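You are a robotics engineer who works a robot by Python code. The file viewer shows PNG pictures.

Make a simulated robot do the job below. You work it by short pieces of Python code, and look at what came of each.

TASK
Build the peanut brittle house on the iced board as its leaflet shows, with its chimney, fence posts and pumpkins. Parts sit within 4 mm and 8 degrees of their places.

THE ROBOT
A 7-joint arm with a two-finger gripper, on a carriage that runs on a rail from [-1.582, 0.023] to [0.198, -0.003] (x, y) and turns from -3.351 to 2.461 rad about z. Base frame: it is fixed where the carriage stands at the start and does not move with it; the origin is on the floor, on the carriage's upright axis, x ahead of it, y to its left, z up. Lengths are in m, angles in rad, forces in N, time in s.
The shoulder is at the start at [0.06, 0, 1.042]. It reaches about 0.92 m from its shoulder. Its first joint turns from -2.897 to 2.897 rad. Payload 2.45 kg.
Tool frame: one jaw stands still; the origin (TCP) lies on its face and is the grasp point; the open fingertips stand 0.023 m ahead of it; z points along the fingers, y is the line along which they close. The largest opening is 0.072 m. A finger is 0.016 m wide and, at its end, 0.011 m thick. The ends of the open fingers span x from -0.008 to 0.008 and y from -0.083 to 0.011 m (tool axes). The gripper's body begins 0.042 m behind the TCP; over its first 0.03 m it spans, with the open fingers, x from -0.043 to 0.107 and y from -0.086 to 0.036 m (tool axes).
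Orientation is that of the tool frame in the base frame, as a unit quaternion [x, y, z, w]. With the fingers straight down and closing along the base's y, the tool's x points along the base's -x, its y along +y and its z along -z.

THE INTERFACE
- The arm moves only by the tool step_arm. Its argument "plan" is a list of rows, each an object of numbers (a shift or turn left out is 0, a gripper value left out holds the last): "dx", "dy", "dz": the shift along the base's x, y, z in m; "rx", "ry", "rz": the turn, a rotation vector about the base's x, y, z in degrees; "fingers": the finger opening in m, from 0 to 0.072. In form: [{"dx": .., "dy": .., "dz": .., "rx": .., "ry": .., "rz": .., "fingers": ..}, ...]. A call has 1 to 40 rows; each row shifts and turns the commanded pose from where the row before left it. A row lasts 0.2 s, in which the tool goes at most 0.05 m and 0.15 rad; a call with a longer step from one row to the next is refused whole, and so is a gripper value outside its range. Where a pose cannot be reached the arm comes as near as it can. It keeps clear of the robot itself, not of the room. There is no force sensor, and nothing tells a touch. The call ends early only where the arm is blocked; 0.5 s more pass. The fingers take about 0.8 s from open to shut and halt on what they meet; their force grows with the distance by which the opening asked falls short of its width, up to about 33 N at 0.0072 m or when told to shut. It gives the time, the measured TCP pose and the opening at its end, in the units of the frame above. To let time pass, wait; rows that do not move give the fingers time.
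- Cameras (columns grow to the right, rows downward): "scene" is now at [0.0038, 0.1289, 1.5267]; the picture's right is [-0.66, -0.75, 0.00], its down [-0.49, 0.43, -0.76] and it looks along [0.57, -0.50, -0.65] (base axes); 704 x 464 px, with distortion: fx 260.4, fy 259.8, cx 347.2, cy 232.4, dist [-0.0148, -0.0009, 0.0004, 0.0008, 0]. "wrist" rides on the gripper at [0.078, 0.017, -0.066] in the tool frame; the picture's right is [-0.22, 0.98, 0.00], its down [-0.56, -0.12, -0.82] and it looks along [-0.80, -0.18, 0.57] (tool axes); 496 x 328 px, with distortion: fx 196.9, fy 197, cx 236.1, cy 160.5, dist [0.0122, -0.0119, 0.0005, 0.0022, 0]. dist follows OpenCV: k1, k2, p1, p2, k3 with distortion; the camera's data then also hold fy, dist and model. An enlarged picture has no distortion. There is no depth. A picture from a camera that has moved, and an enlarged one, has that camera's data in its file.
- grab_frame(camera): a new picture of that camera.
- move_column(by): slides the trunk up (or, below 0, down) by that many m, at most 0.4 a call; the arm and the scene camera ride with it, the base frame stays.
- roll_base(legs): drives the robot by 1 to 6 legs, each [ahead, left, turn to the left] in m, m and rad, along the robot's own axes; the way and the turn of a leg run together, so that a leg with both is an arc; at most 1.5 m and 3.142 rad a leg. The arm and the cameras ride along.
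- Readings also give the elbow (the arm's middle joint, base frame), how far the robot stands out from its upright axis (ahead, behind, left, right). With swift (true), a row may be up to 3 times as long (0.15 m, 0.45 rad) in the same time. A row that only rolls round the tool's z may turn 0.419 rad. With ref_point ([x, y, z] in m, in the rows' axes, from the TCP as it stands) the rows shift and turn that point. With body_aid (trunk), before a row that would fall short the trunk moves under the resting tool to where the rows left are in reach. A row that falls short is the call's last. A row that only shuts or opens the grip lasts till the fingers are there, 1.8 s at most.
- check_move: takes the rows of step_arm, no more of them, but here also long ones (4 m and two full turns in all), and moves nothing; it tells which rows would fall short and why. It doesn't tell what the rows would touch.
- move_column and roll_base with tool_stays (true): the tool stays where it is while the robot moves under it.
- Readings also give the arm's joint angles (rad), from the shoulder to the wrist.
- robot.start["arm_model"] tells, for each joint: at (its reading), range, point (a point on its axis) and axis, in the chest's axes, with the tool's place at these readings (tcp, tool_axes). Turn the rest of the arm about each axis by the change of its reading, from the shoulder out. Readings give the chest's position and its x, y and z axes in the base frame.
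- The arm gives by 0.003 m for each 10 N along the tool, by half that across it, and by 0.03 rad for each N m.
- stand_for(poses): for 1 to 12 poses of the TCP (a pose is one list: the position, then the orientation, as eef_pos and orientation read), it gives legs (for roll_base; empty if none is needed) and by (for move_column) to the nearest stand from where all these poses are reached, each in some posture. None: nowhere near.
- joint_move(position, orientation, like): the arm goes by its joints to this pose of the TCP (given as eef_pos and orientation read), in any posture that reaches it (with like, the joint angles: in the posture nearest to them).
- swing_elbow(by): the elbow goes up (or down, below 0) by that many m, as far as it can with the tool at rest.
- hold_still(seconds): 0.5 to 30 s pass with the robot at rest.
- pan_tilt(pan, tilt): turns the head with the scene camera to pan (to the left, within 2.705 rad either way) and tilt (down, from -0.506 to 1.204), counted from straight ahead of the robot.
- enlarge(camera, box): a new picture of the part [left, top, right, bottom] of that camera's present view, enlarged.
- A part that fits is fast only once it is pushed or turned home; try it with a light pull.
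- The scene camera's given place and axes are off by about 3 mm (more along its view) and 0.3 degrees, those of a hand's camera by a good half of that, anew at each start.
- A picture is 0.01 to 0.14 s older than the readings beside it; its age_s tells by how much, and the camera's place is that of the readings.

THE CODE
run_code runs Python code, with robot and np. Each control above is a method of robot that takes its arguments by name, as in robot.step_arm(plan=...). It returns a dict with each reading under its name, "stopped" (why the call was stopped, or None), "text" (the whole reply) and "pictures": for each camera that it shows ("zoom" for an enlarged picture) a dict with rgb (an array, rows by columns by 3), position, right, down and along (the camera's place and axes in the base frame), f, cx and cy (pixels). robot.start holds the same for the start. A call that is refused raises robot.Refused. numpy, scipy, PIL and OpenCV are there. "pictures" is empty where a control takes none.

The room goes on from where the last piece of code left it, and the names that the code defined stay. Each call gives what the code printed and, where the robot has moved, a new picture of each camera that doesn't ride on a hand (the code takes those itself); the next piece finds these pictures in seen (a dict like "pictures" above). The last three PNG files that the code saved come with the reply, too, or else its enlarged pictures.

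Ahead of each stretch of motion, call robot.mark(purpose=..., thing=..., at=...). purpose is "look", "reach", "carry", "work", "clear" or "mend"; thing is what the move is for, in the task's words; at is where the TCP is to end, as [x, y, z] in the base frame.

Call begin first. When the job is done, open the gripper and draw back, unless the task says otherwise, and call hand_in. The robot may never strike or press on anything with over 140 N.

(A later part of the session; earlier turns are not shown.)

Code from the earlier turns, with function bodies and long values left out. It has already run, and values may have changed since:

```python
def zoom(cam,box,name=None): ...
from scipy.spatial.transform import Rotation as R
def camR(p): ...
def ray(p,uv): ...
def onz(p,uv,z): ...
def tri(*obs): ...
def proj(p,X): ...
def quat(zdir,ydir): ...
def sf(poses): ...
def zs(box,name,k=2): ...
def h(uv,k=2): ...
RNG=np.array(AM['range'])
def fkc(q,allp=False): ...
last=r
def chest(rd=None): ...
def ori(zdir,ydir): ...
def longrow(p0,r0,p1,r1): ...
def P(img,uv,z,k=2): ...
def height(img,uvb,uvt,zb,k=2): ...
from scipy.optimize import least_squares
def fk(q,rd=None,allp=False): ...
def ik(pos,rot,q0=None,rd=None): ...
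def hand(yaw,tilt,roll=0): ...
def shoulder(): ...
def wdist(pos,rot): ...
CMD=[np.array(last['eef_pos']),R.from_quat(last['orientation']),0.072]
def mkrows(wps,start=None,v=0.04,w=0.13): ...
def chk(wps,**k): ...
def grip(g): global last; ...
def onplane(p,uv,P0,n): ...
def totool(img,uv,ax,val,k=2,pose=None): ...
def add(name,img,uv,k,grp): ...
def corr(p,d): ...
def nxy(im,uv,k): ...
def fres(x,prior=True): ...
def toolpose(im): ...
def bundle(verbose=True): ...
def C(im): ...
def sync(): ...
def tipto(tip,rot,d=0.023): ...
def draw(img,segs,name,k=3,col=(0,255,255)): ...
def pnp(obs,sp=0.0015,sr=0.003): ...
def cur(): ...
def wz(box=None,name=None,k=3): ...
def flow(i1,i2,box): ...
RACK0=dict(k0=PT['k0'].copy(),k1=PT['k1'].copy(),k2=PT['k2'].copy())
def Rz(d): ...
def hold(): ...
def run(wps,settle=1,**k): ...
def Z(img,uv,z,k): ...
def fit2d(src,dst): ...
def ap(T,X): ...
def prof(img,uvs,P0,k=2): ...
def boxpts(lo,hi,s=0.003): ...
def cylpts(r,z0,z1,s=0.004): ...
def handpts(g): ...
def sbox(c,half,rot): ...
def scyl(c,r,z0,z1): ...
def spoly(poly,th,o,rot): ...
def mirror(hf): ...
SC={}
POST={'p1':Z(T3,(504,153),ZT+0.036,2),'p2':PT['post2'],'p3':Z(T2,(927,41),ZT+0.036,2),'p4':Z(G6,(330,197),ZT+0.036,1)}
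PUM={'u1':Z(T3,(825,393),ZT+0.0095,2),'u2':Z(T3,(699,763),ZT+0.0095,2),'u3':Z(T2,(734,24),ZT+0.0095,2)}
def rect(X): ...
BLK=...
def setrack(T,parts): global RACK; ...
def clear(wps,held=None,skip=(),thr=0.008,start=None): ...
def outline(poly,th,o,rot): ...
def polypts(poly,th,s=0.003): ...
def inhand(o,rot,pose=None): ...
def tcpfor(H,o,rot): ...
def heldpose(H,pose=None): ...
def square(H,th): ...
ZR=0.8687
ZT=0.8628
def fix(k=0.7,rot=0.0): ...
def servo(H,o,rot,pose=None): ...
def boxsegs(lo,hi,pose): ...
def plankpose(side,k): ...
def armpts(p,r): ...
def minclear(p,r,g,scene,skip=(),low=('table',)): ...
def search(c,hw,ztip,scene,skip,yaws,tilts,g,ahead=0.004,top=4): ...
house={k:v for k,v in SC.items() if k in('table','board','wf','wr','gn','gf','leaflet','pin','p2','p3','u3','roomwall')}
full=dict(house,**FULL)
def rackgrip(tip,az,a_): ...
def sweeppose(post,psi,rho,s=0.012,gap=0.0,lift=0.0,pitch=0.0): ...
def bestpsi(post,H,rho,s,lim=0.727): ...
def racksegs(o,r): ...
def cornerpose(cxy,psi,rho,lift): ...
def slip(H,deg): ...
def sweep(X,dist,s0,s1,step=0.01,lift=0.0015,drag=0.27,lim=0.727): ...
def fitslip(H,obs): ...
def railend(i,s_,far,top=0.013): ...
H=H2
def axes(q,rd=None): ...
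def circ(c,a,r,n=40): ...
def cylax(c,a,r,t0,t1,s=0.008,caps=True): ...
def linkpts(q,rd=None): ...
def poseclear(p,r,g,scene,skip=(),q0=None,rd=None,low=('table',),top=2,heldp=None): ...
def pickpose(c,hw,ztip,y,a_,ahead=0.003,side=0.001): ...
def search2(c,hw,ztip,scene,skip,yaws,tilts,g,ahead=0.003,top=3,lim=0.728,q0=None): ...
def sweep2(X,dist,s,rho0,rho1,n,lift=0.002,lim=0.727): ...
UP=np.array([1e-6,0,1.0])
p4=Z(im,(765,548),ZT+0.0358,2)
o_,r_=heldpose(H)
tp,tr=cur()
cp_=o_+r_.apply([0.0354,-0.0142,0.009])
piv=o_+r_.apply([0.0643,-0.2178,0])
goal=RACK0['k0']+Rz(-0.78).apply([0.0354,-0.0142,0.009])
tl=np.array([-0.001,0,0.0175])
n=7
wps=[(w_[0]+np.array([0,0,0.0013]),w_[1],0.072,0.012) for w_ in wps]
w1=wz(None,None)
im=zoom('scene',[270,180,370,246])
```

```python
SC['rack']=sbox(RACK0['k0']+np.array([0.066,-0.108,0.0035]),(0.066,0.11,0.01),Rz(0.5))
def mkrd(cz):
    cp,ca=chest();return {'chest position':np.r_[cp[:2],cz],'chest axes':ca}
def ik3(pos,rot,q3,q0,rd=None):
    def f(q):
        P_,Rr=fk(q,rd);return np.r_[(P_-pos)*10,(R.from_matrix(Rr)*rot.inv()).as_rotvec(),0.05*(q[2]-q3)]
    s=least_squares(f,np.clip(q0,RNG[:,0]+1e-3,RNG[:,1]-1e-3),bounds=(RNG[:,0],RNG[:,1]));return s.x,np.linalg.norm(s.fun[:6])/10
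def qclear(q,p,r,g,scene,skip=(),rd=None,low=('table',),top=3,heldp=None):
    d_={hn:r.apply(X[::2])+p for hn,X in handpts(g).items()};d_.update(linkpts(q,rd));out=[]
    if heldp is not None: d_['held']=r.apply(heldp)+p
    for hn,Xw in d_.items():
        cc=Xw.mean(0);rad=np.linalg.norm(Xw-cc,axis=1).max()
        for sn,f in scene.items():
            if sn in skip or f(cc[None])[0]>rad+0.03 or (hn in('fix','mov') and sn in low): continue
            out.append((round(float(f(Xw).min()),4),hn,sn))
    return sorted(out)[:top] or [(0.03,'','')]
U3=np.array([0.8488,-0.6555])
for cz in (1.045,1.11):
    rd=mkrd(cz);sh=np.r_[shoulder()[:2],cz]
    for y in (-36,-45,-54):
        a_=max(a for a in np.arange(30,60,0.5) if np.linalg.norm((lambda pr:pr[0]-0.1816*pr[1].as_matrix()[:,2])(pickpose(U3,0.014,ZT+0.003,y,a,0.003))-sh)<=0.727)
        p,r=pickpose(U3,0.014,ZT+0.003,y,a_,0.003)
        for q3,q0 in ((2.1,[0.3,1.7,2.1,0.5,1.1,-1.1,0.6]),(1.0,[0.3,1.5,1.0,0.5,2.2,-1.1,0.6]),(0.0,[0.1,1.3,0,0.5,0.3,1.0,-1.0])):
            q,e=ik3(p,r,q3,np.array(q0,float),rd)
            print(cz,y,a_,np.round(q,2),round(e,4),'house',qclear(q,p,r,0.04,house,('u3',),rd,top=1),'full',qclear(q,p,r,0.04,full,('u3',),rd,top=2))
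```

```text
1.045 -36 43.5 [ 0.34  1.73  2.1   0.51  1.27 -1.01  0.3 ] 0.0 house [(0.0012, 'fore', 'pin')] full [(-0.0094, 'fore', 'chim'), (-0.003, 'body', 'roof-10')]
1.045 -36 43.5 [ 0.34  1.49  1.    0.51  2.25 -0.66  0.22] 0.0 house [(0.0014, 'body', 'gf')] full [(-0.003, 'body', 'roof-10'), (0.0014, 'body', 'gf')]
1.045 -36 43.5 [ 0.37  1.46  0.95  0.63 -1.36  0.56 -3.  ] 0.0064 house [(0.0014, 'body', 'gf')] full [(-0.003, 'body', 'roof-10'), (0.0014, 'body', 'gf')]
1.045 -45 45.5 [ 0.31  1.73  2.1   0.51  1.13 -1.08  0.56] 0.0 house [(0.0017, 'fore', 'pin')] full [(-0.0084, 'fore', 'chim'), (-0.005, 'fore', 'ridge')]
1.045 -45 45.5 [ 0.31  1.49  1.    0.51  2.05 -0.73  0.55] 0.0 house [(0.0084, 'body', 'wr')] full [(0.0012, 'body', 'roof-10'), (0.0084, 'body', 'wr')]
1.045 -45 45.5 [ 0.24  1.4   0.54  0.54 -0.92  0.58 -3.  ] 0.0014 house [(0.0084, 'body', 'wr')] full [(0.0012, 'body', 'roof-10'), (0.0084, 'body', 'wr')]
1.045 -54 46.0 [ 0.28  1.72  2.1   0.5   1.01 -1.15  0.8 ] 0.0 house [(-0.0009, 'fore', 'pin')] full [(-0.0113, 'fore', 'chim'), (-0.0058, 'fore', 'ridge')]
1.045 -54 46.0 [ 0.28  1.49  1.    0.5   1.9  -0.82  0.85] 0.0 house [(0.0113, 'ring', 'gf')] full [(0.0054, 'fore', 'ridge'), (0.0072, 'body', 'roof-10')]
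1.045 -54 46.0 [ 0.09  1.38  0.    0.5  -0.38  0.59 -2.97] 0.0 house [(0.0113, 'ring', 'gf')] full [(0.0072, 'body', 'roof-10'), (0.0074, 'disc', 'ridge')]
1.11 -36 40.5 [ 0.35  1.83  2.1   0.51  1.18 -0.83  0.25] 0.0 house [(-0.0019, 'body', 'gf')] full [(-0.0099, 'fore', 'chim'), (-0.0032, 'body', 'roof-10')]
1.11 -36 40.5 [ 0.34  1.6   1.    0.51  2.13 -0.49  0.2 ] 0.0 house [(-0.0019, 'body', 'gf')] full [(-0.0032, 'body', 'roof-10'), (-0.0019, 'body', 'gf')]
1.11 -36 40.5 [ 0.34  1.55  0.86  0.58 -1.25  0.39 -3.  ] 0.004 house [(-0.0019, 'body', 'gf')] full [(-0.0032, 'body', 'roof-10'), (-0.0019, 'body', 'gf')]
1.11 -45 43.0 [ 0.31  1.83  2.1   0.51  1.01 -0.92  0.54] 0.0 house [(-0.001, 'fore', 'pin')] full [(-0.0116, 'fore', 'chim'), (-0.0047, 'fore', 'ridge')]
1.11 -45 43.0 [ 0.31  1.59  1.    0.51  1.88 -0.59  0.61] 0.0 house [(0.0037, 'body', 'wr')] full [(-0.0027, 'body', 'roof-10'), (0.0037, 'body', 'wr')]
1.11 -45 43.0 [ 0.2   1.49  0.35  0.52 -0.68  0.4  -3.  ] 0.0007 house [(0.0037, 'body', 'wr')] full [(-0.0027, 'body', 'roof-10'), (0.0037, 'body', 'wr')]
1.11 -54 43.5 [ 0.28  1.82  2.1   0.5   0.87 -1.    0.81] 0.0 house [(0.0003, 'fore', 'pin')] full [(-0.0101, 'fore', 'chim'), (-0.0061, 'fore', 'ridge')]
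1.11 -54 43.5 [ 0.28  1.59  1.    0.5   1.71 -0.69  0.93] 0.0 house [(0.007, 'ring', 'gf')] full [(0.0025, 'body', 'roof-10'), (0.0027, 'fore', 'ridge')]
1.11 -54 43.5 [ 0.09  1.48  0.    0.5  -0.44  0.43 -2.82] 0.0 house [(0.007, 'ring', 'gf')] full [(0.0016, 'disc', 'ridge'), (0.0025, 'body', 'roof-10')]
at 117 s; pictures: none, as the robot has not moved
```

```python
best=[]
for y in range(-63,-44,3):
    a_=max(a for a in np.arange(30,60,0.5) if wdist(*pickpose(U3,0.014,ZT+0.0018,y,a,0.005))<=0.7275)
    p,r=pickpose(U3,0.014,ZT+0.0018,y,a_,0.005)
    for q3 in (1.0,0.5):
        q,e=ik3(p,r,q3,np.array([0.3,1.5,q3,0.5,2.9-q3,-0.8,0.8]))
        print(y,a_,np.round(q,2),round(e,4),qclear(q,p,r,0.04,SC,('u3',),top=4))
```

```text
-63 44.0 [ 0.24  1.5   1.    0.49  1.74 -0.89  1.13] 0.0 [(-0.0005, 'box', 'gf'), (0.0011, 'ring', 'gf'), (0.0116, 'body', 'gf'), (0.0126, 'box', 'board')]
-63 44.0 [ 0.16  1.43  0.5   0.49  2.21 -0.73  1.05] 0.0 [(-0.0005, 'box', 'gf'), (0.0011, 'ring', 'gf'), (0.0116, 'body', 'gf'), (0.0126, 'box', 'board')]
-60 44.5 [ 0.25  1.5   1.    0.5   1.78 -0.86  1.04] 0.0 [(0.0039, 'ring', 'gf'), (0.004, 'box', 'gf'), (0.0125, 'body', 'gf'), (0.0145, 'box', 'board')]
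-60 44.5 [ 0.17  1.42  0.5   0.5   2.26 -0.7   0.95] 0.0 [(0.0039, 'ring', 'gf'), (0.004, 'box', 'gf'), (0.0125, 'body', 'gf'), (0.0145, 'box', 'board')]
-57 45.0 [ 0.26  1.49  1.    0.5   1.83 -0.83  0.95] 0.0 [(0.0071, 'ring', 'gf'), (0.0089, 'box', 'gf'), (0.013, 'body', 'gf'), (0.0164, 'body', 'wr')]
-57 45.0 [ 0.18  1.42  0.5   0.5   2.33 -0.68  0.83] 0.0 [(0.0071, 'ring', 'gf'), (0.0089, 'box', 'gf'), (0.013, 'body', 'gf'), (0.0164, 'body', 'wr')]
-54 45.5 [ 0.27  1.5   1.    0.49  1.9  -0.81  0.84] 0.0 [(0.0108, 'ring', 'gf'), (0.013, 'body', 'gf'), (0.0141, 'box', 'gf'), (0.0154, 'body', 'wr')]
-54 45.5 [ 0.19  1.42  0.5   0.49  2.41 -0.66  0.71] 0.0 [(0.0108, 'ring', 'gf'), (0.013, 'body', 'gf'), (0.0141, 'box', 'gf'), (0.0154, 'body', 'wr')]
-51 45.5 [ 0.28  1.5   1.    0.49  1.94 -0.78  0.74] 0.0 [(0.0121, 'body', 'gf'), (0.0131, 'ring', 'gf'), (0.0137, 'body', 'wr'), (0.015, 'fore', 'pin')]
-51 45.5 [ 0.2   1.42  0.5   0.49  2.48 -0.64  0.6 ] 0.0 [(0.0121, 'body', 'gf'), (0.0131, 'ring', 'gf'), (0.0137, 'body', 'wr'), (0.0194, 'box', 'gf')]
-48 45.5 [ 0.29  1.5   1.    0.48  2.   -0.75  0.64] 0.0 [(0.0113, 'body', 'gf'), (0.0114, 'body', 'wr'), (0.0145, 'fore', 'pin'), (0.0167, 'ring', 'gf')]
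-48 45.5 [ 0.21  1.42  0.5   0.48  2.55 -0.62  0.48] 0.0 [(0.0113, 'body', 'gf'), (0.0114, 'body', 'wr'), (0.0167, 'ring', 'gf'), (0.0175, 'body', 'p3')]
-45 45.0 [ 0.3   1.5   1.    0.49  2.05 -0.72  0.54] 0.0 [(0.0084, 'body', 'wr'), (0.009, 'body', 'gf'), (0.013, 'fore', 'pin'), (0.0139, 'body', 'p3')]
-45 45.0 [ 0.22  1.42  0.5   0.49  2.62 -0.59  0.37] 0.0 [(0.0084, 'body', 'wr'), (0.009, 'body', 'gf'), (0.0139, 'body', 'p3'), (0.0191, 'ring', 'gf')]
at 117 s; pictures: none, as the robot has not moved
```

```python
pg,rg=pickpose(U3,0.014,ZT+0.0018,-51,45.5,0.005)
ph=pg+np.array([-0.006,0.006,0.08]);print(wdist(ph,rg))
qh,e=ik3(ph,rg,0.8,np.array([0.3,1.4,0.8,0.5,2.1,-0.8,0.7]));print(qh,e)
r0=CMD[1];lift=[(CMD[0]+np.array([-0.004,0.002,0.03]),r0,0.072,0.03),(np.array([0.995,-0.395,0.99]),hand(-48,36),0.042)]
clear(lift);chk(lift)
ql,e=ik(*lift[-1][:2]);print(ql)
def jpath(qa,qb,g,skip=(),n=8,heldp=None):
    for t in np.linspace(0,1,n+1):
        q=qa+(qb-qa)*t;P_,Rr=fk(q);print(round(t,2),np.round(P_,3),qclear(q,P_,R.from_matrix(Rr),g,SC,skip,low=(),top=2,heldp=heldp))
jpath(ql,qh,0.042)
```

```text
0.7196409026097663
[ 0.2916  1.3095  0.8     0.6108  2.1917 -0.7937  0.7485] 5.3787256711504855e-15
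clearance [(('fix', 'rack'), (-0.0062, '1/21'))]
5 rows; max wrist dist 0.7223 every row is in reach
[-0.0479  1.7023  2.1739  0.7939  0.7562 -1.4757  1.2903]
0.0 [ 0.995 -0.395  0.99 ] [(0.03, '', '')]
0.12 [ 0.995 -0.401  0.978] [(0.03, '', '')]
0.25 [ 0.988 -0.415  0.964] [(0.03, '', '')]
0.38 [ 0.975 -0.438  0.951] [(0.0441, 'mov', 'rack')]
0.5 [ 0.956 -0.469  0.942] [(0.0376, 'mov', 'rack')]
0.62 [ 0.931 -0.507  0.937] [(0.03, '', '')]
0.75 [ 0.901 -0.551  0.939] [(0.0178, 'fix', 'p2'), (0.0209, 'box', 'gf')]
0.88 [ 0.865 -0.6    0.948] [(0.0209, 'box', 'wr'), (0.0238, 'box', 'gf')]
1.0 [ 0.824 -0.65   0.967] [(0.0644, 'body', 'gf')]
at 117 s; pictures: scene
```

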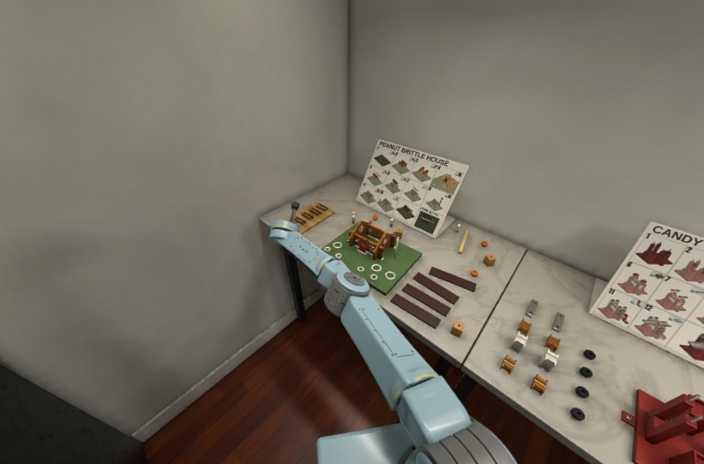

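```python
ph=pg+np.array([-0.006,0.006,0.13]);print(wdist(ph,rg))
qh,e=ik3(ph,rg,0.8,np.array([0.3,1.4,0.8,0.5,2.1,-0.8,0.7]))
lift=[(CMD[0]+np.array([-0.004,0.002,0.03]),r0,0.072,0.03),(np.array([0.99,-0.41,1.04]),hand(-48,36),0.042,0.045)]
robot.mark(purpose='clear',thing='empty rack',at=[float(v) for v in lift[-1][0]])
run(lift,settle=0)
jpath(np.array(last['joint angles']),qh,0.042,n=6)
def jmove(p,r,q):
    global last,CMD
    last=robot.joint_move(position=[float(v) for v in p],orientation=[float(v) for v in r.as_quat()],like=[float(v) for v in q]);CMD=[np.array(p,float),r,CMD[2]]
    pp,rr=cur();print('t',last['t'],'err mm',np.round((pp-p)*1000,1),'rot err',np.round((rr*r.inv()).as_rotvec(degrees=True),2),'q',last['joint angles'],'elbow',last['elbow'],'chest z',last['chest position'][2],last['stopped'])
robot.mark(purpose='reach',thing='far pumpkin (the roof would shut it off)',at=[float(v) for v in pg])
jmove(ph,rg,qh)
w1=wz(None,'a.png',3)
def pumsegs(c,z0=None):
    z0=ZT if z0 is None else z0
    return [circ(np.r_[c[:2],z0+0.0095],UP,0.014),[np.r_[c[:2],z0+0.019]],[np.r_[c[:2],z0+0.025]]]
def postsegs(c,z0=None):
    z0=ZT if z0 is None else z0
    return [circ(np.r_[c[:2],z0+zz],UP,0.0062) for zz in (0,0.036)]
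draw(w1,pumsegs(U3)+postsegs(POST['p2'])+postsegs(POST['p3'])+postsegs(POST['p4']),'b.png',3)
```

```text
0.7247809740260389
t 118.8 pos [ 0.9906 -0.4089  1.0373] err mm [ 0.6  1.1 -2.7] rot err deg [ 0.18  0.25 -0.05] gap 0.042 q [-0.047, 1.613, 2.169, 0.731, 0.836, -1.489, 1.239] elbow [0.5807, -0.2604, 1.053] chest z 1.0469
0.0 [ 0.99  -0.408  1.038] [(0.03, '', '')]
0.17 [ 0.987 -0.42   1.019] [(0.03, '', '')]
0.33 [ 0.972 -0.446  1.001] [(0.03, '', '')]
0.5 [ 0.948 -0.484  0.989] [(0.03, '', '')]
0.67 [ 0.915 -0.533  0.985] [(0.03, '', '')]
0.83 [ 0.874 -0.59   0.994] [(0.03, '', '')]
1.0 [ 0.824 -0.65   1.017] [(0.03, '', '')]
t 122.4 err mm [-0.3  0.  -0.6] rot err [ 0.21  0.21 -0.08] q [0.281, 1.281, 0.876, 0.531, 2.241, -0.916, 0.698] elbow [0.4878, -0.3501, 1.1394] chest z 1.0481 None
at 122 s; pictures: scene, a.png, b.png
```

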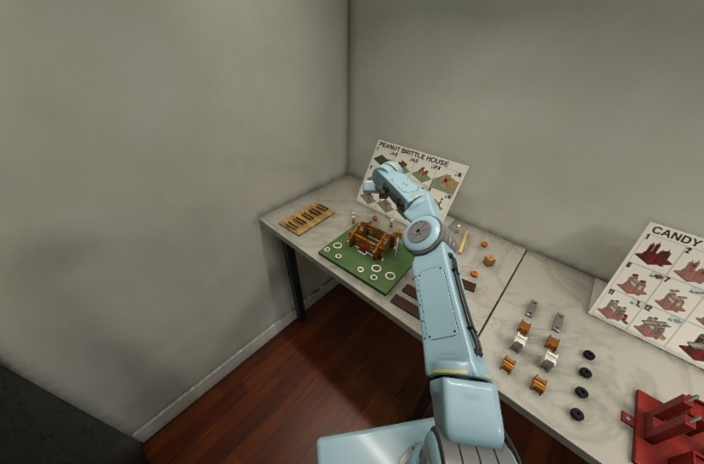

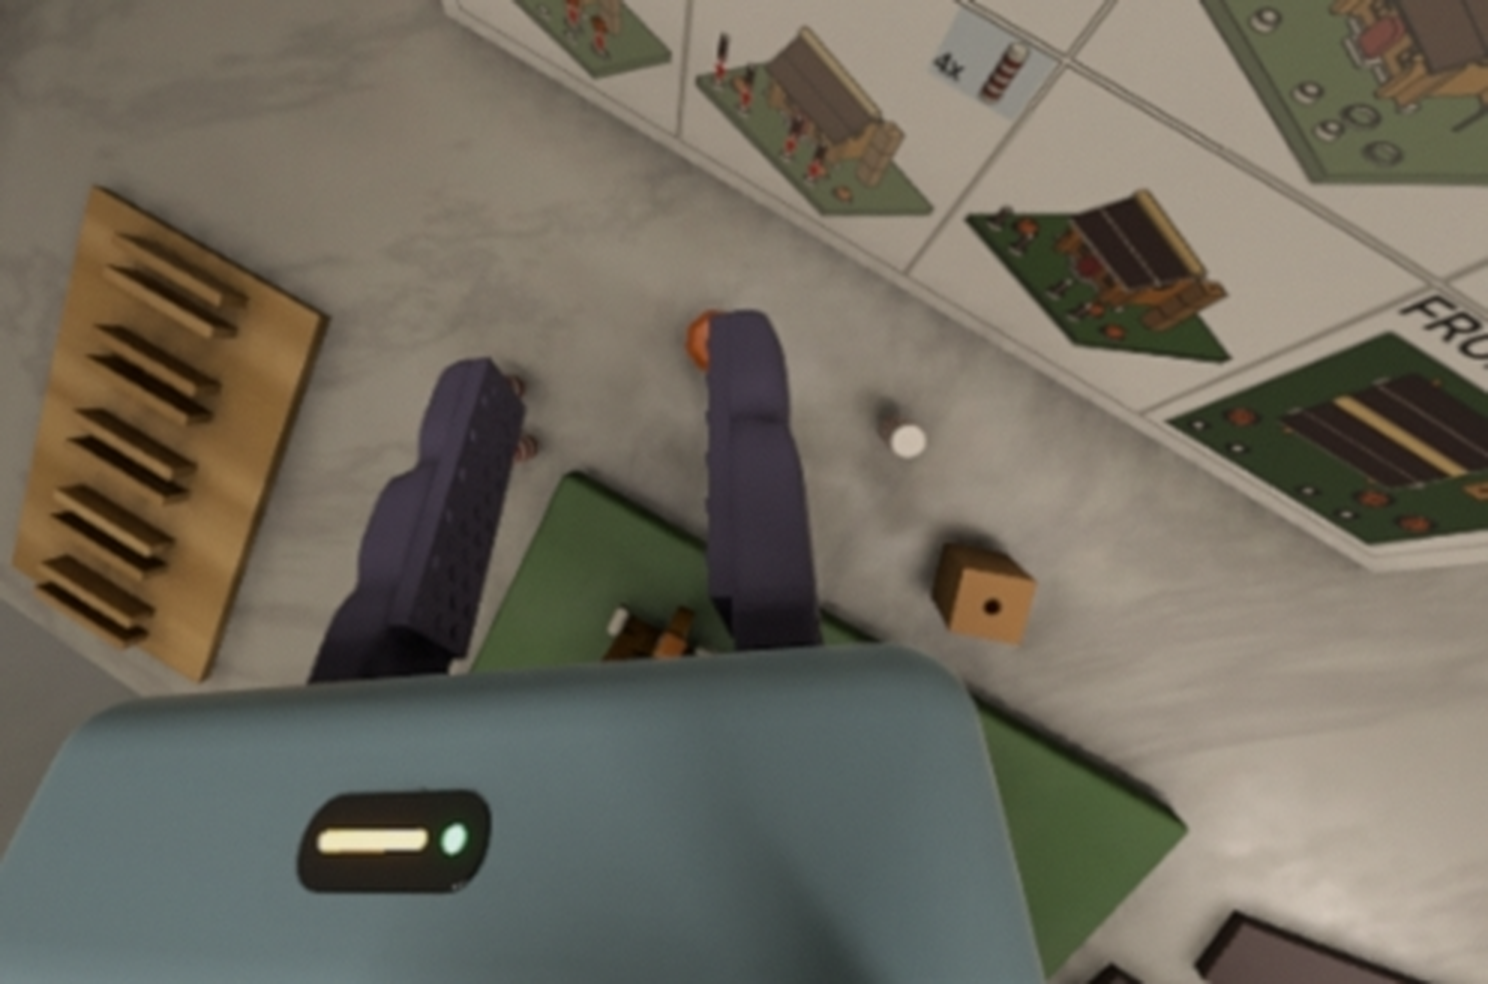

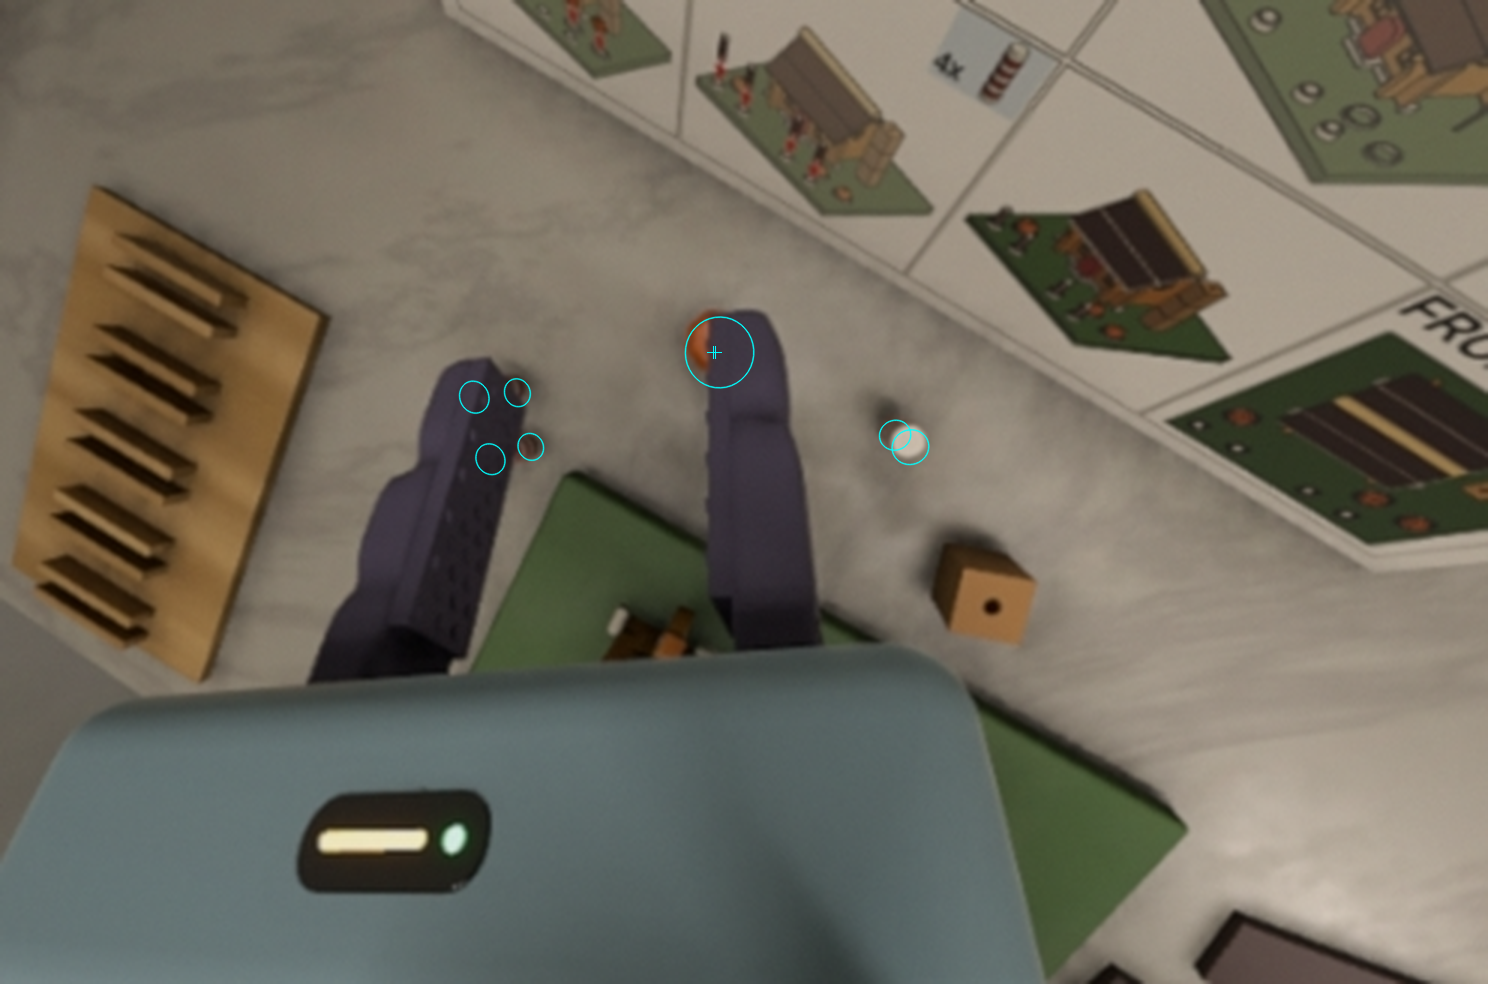

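```python
wh=w1
wps=[(pg+np.array([-0.001,0.0,0.04]),rg,None,0.03)]
chk(wps);run(wps)
print(qclear(np.array(last['joint angles']),*cur(),0.042,SC,('u3',),top=4))
w2=wz([170,60,350,180],None);draw(w2,pumsegs(U3)+postsegs(POST['p3']),'b.png',3)
w2f=wz(None,'a.png',3)
```

```text
4 rows; max wrist dist 0.7256 every row is in reach
t 123.8 pos [ 0.8295 -0.6572  0.9253] err mm [ 0.4 -0.9 -1.3] rot err deg [0.19 0.24 0.03] gap 0.042 q [0.26, 1.412, 0.859, 0.482, 2.162, -0.801, 0.684] elbow [0.4971, -0.3569, 1.0826] chest z 1.0441
[(0.029, 'box', 'gf'), (0.0397, 'body', 'gf'), (0.0411, 'body', 'wr'), (0.043, 'fix', 'p3')]
at 124 s; pictures: scene, b.png, a.png
```

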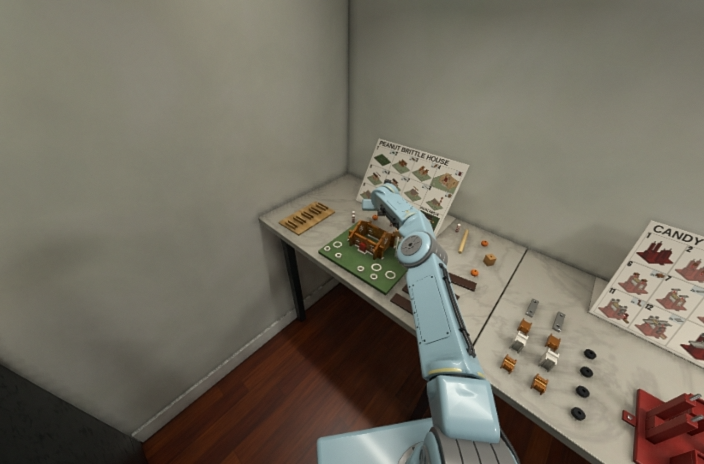

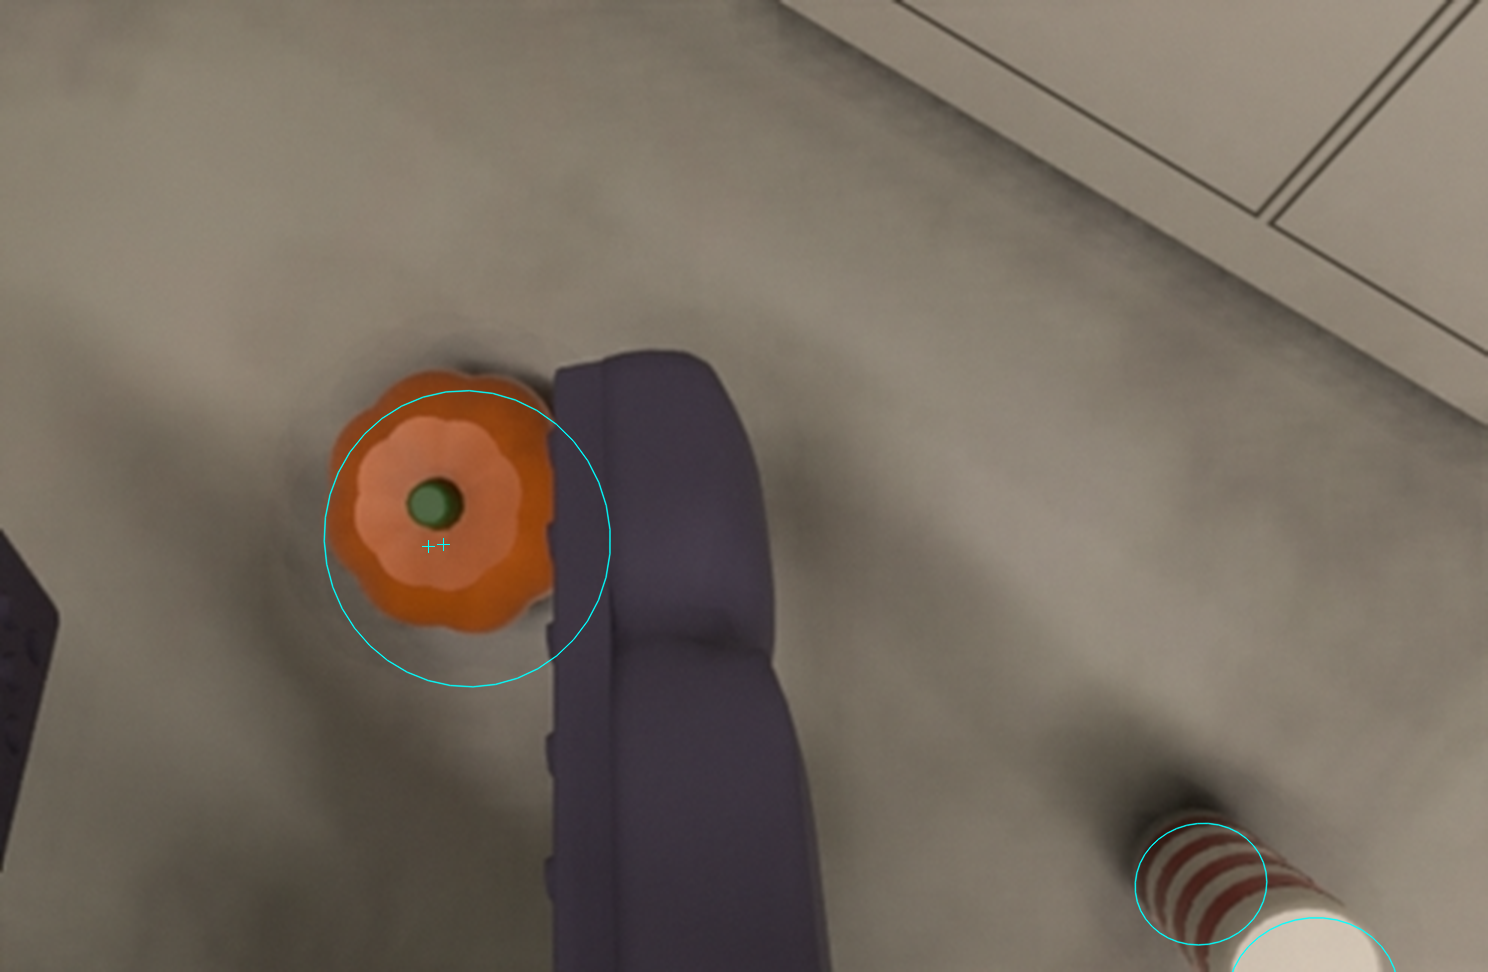

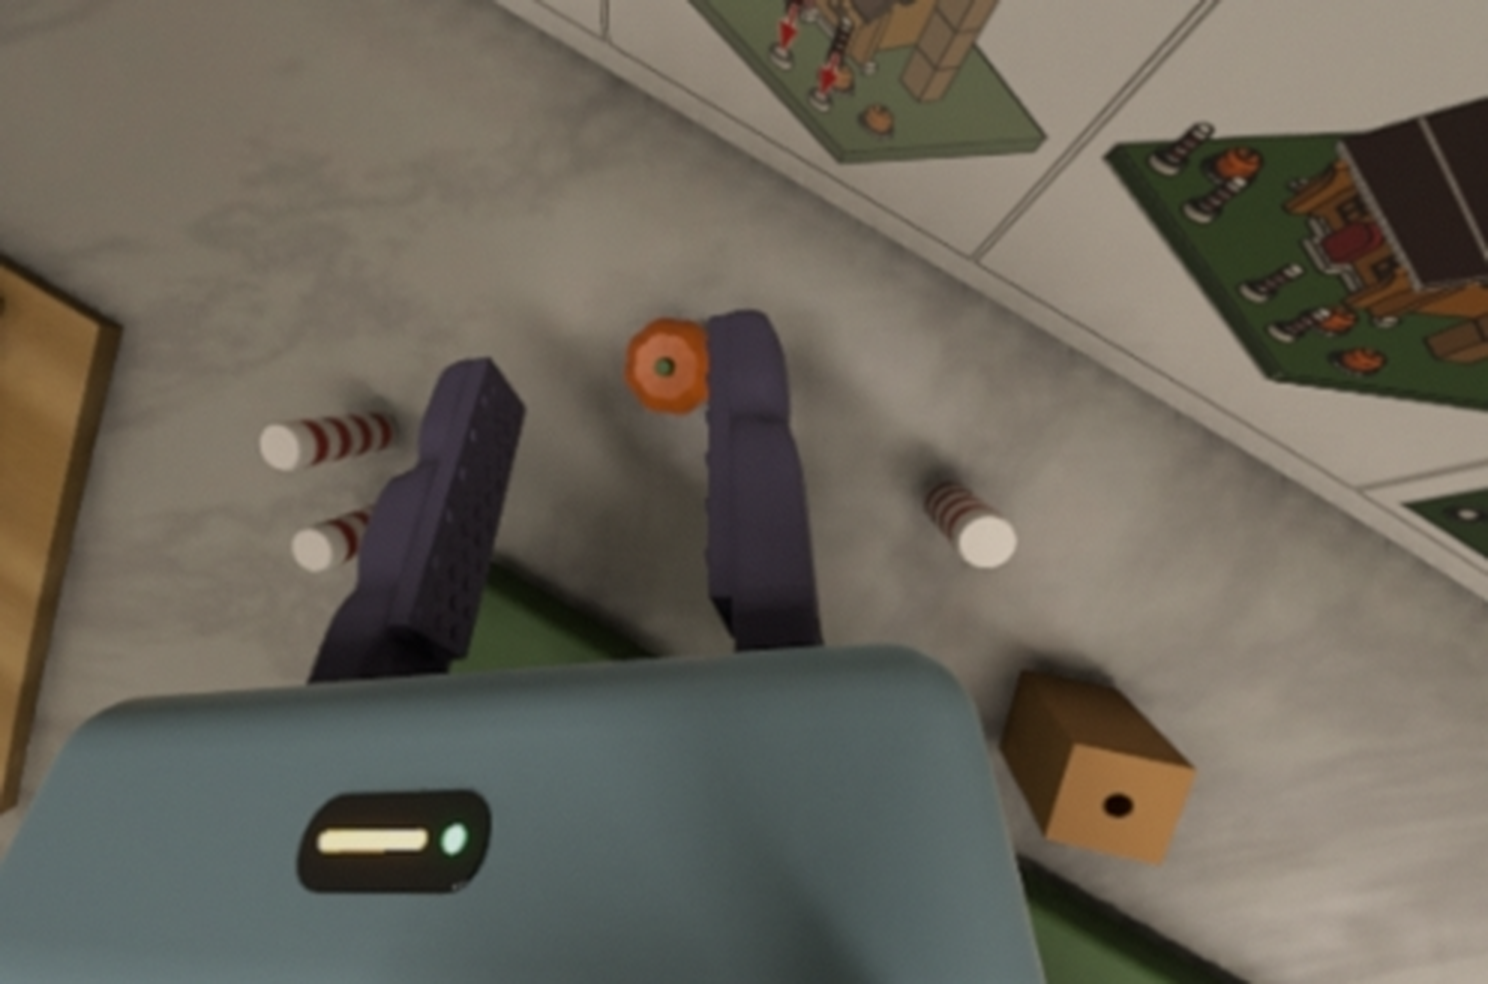

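```python
print('top',Z(w2,(438,503),ZT+0.021,3),'stem',Z(w2,(429,504),ZT+0.026,3),'eq',Z(w2,(455,370),ZT+0.0105,3),Z(w2,(468,632),ZT+0.0105,3),Z(w2,(330,490),ZT+0.0105,3),w2['position'])
print('p3',Z(w2f,(987,541),ZT+0.036,3),tri((C(w2f),h((987,541),3)),(C(wh),h((908,441),3))))
print('p4',Z(w2f,(281,446),ZT+0.036,3),'p2',Z(w2f,(314,549),ZT+0.036,3))
print('b3',Z(w2f,(1118,805),ZT+0.0325,3),tri((C(w2f),h((1118,805),3)),(C(wh),h((992,606),3))))
print([Z(w2f,uv,ZT+0.0325,3) for uv in ((1075,742),(1194,769),(1163,864),(1046,836))])
im=zs([355,200,405,233],'a.png',2)
wz([330,0,496,130],'b.png',3)
```

```text
top [ 0.8506 -0.6587  0.8838] stem [ 0.8503 -0.6588  0.8888] eq [ 0.8571 -0.6689  0.8733] [ 0.8441 -0.6482  0.8733] [ 0.8624 -0.6532  0.8733] [ 0.8223 -0.6755  1.027 ]
p3 [ 0.7714 -0.6634  0.8988] (array([ 0.7715, -0.6636,  0.8992]), [0.2, 0.2])
p4 [ 0.9222 -0.5957  0.8988] p2 [ 0.9046 -0.5758  0.8988]
b3 [ 0.7115 -0.6273  0.8953] (array([ 0.7113, -0.6274,  0.8952]), [0.2, 0.2])
[array([ 0.728 , -0.6347,  0.8953]), array([ 0.7049, -0.6434,  0.8953]), array([ 0.6948, -0.6207,  0.8953]), array([ 0.7187, -0.6116,  0.8953])]
at 124 s; pictures: a.png, b.png
```

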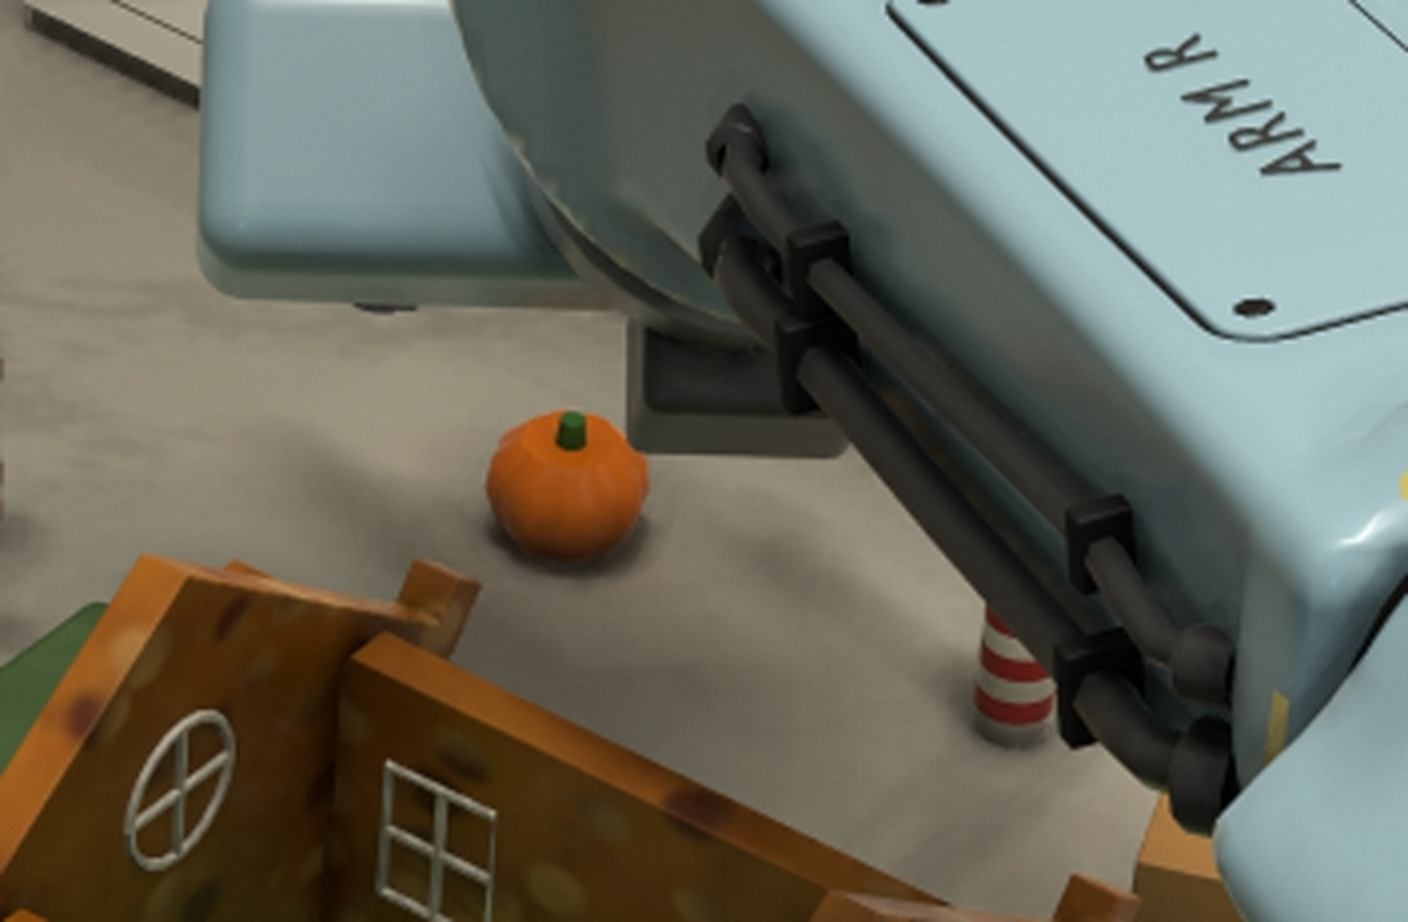

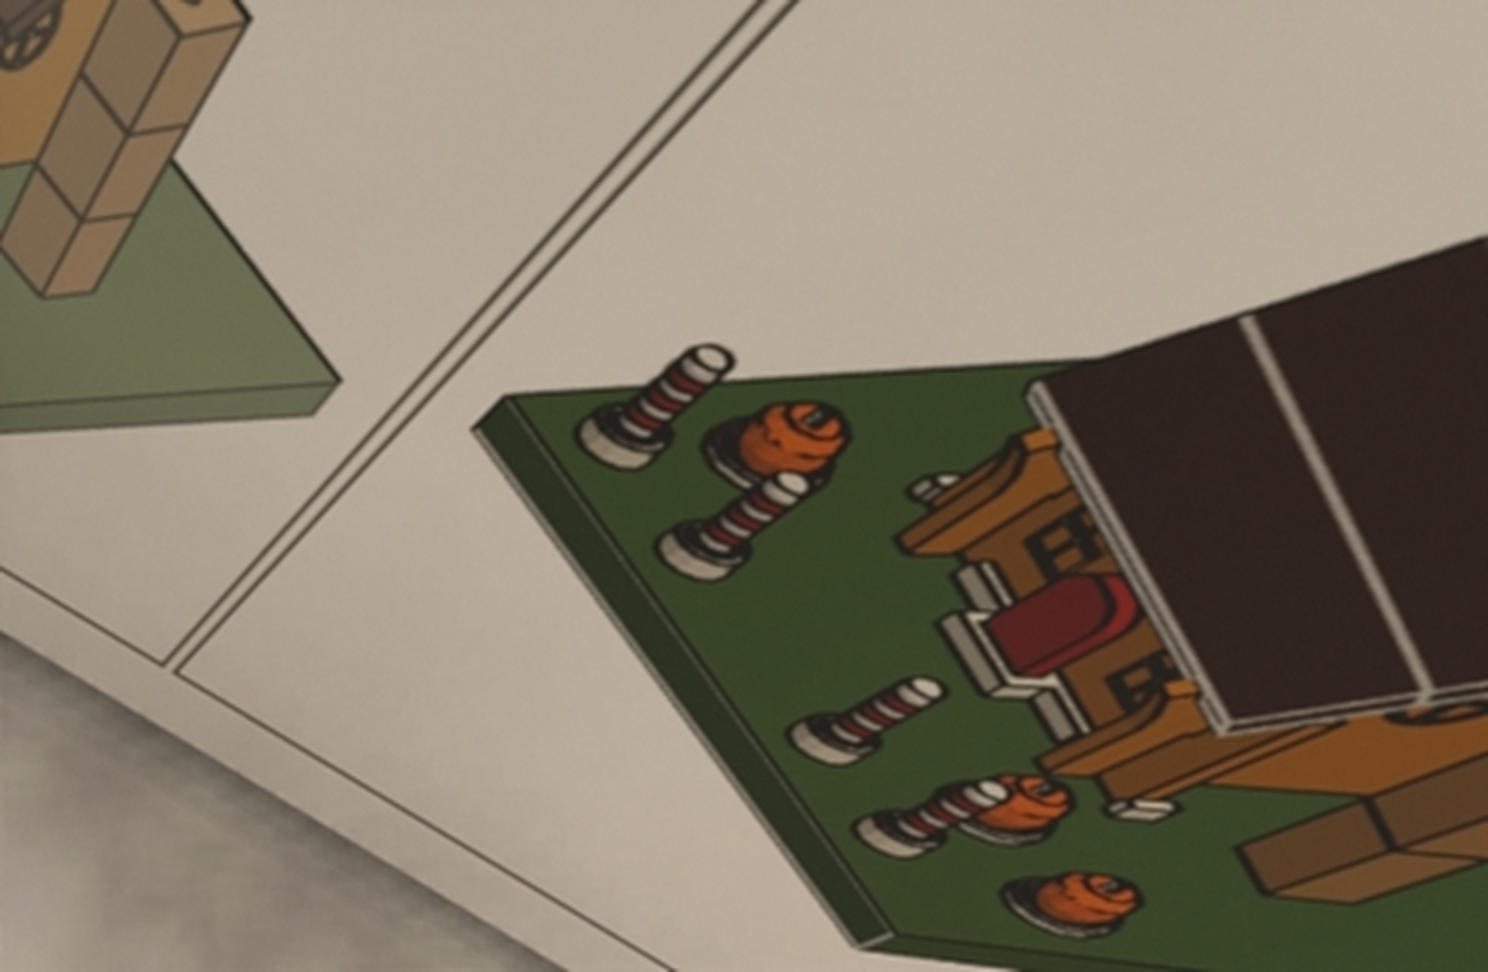

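```python
print(tri((C(im),h((572,418),2)),(C(w2),h((429,504),3))),tri((C(im),h((570,443),2)),(C(w2),h((438,503),3))),ZT)
U3=np.array([0.8505,-0.6587])
POST['p3']=np.array([0.7714,-0.6635,0.899]);POST['p4']=np.array([0.9220,-0.5955,0.899]);POST['p2']=np.array([0.9046,-0.5757,0.899])
for k_ in ('p2','p3','p4'): SC[k_]=scyl(POST[k_],0.0063,ZT,ZT+0.0362)
print(BLK,PUM)
q=np.array(last['joint angles'])
for y in (-48,-51,-54):
    a_=max(a for a in np.arange(30,60,0.25) if wdist(*pickpose(U3,0.0125,ZT+0.002,y,a,0.0042,0.0015))<=0.7282)
    p,r=pickpose(U3,0.0125,ZT+0.002,y,a_,0.0042,0.0015);qq,e=ik3(p,r,0.86,q)
    print(y,a_,np.round(qq,2),qclear(qq,p,r,0.04,SC,('u3',),top=4),'centre in tool',r.inv().apply(np.r_[U3,ZT+0.0105]-p))
```

```text
(array([ 0.8512, -0.6582,  0.883 ]), [0.2, 0.2]) (array([ 0.8513, -0.6582,  0.8782]), [0.4, 0.4]) 0.8628
{'b1': (array([ 0.3592, -0.3797,  0.896 ]), np.float64(10.26823646749205)), 'b2': (array([ 0.3863, -0.7115,  0.896 ]), np.float64(55.76334788591461)), 'b3': (array([ 0.7091, -0.6261,  0.896 ]), np.float64(24.094871706198923))} {'u1': array([ 0.4323, -0.7987,  0.873 ]), 'u2': array([ 0.4032, -0.6215,  0.873 ]), 'u3': array([ 0.8488, -0.6555,  0.873 ])}
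-48 44.5 [ 0.27  1.47  0.86  0.47  2.14 -0.7   0.6 ] [(0.0114, 'body', 'gf'), (0.0115, 'body', 'wr'), (0.0153, 'fore', 'pin'), (0.0166, 'ring', 'gf')] centre in tool [-0.001 -0.014  0.018]
-51 44.75 [ 0.25  1.48  0.86  0.47  2.09 -0.73  0.7 ] [(0.0131, 'body', 'gf'), (0.0136, 'ring', 'gf'), (0.0144, 'body', 'wr'), (0.0163, 'fore', 'pin')] centre in tool [-0.001 -0.014  0.018]
-54 44.5 [ 0.25  1.47  0.86  0.47  2.02 -0.75  0.81] [(0.0102, 'ring', 'gf'), (0.0132, 'body', 'gf'), (0.0134, 'box', 'gf'), (0.0157, 'body', 'wr')] centre in tool [-0.001 -0.014  0.018]
at 124 s; pictures: none, as the robot has not moved
```

```python
U3=np.array([0.8511,-0.6583])
def pumsegs(c,z0=None):
    z0=ZT if z0 is None else z0
    return [circ(np.r_[c[:2],z0+0.0078],UP,0.0127),[np.r_[c[:2],z0+0.0154]],[np.r_[c[:2],z0+0.0202]]]
a_=max(a for a in np.arange(30,60,0.25) if wdist(*pickpose(U3,0.0127,ZT+0.0018,-51,a,0.0052,0.0015))<=0.7282)
pg,rg=pickpose(U3,0.0127,ZT+0.0018,-51,a_,0.0052,0.0015);qq,e=ik3(pg,rg,0.86,q);print(a_,qclear(qq,pg,rg,0.04,SC,('u3',),top=4),rg.inv().apply(np.r_[U3,ZT+0.0078]-pg))
tp,tr=cur();off=CMD[0]-tp;print(off)
pc=pg+off*np.array([0.8,0.8,0.8])
wps=[(pc+np.array([0,0,0.02]),rg,None,0.02),(pc,rg,None,0.01)]
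chk(wps);run(wps)
tp,tr=cur();print('low corner',(tp+tr.apply([-0.008,0,0.023]))[2]-ZT,'centre in tool',tr.inv().apply(np.r_[U3,ZT+0.0078]-tp))
print(qclear(np.array(last['joint angles']),tp,tr,0.042,SC,('u3',),top=4))
w2=wz([120,60,300,180],None);draw(w2,pumsegs(U3),'b.png',3)
im=zs([340,190,430,249],'a.png',2)
```

```text
44.25 [(0.0126, 'body', 'gf'), (0.0133, 'ring', 'gf'), (0.0143, 'body', 'wr'), (0.0152, 'fore', 'pin')] [-0.0034 -0.0142  0.0191]
[-0.0004  0.0009  0.0013]
3 rows; max wrist dist 0.7273 every row is in reach
t 124.9 pos [ 0.8331 -0.6591  0.8863] err mm [ 0.4 -1.3 -1.1] rot err deg [0.04 0.04 0.02] gap 0.042 q [0.251, 1.47, 0.822, 0.473, 2.107, -0.707, 0.703] elbow [0.5015, -0.3527, 1.0583] chest z 1.0441
low corner 0.0017261220272242195 centre in tool [-0.0037 -0.0145  0.0187]
[(0.013, 'body', 'gf'), (0.0139, 'ring', 'gf'), (0.0146, 'body', 'wr'), (0.0162, 'fore', 'pin')]
at 125 s; pictures: scene, b.png, a.png
```

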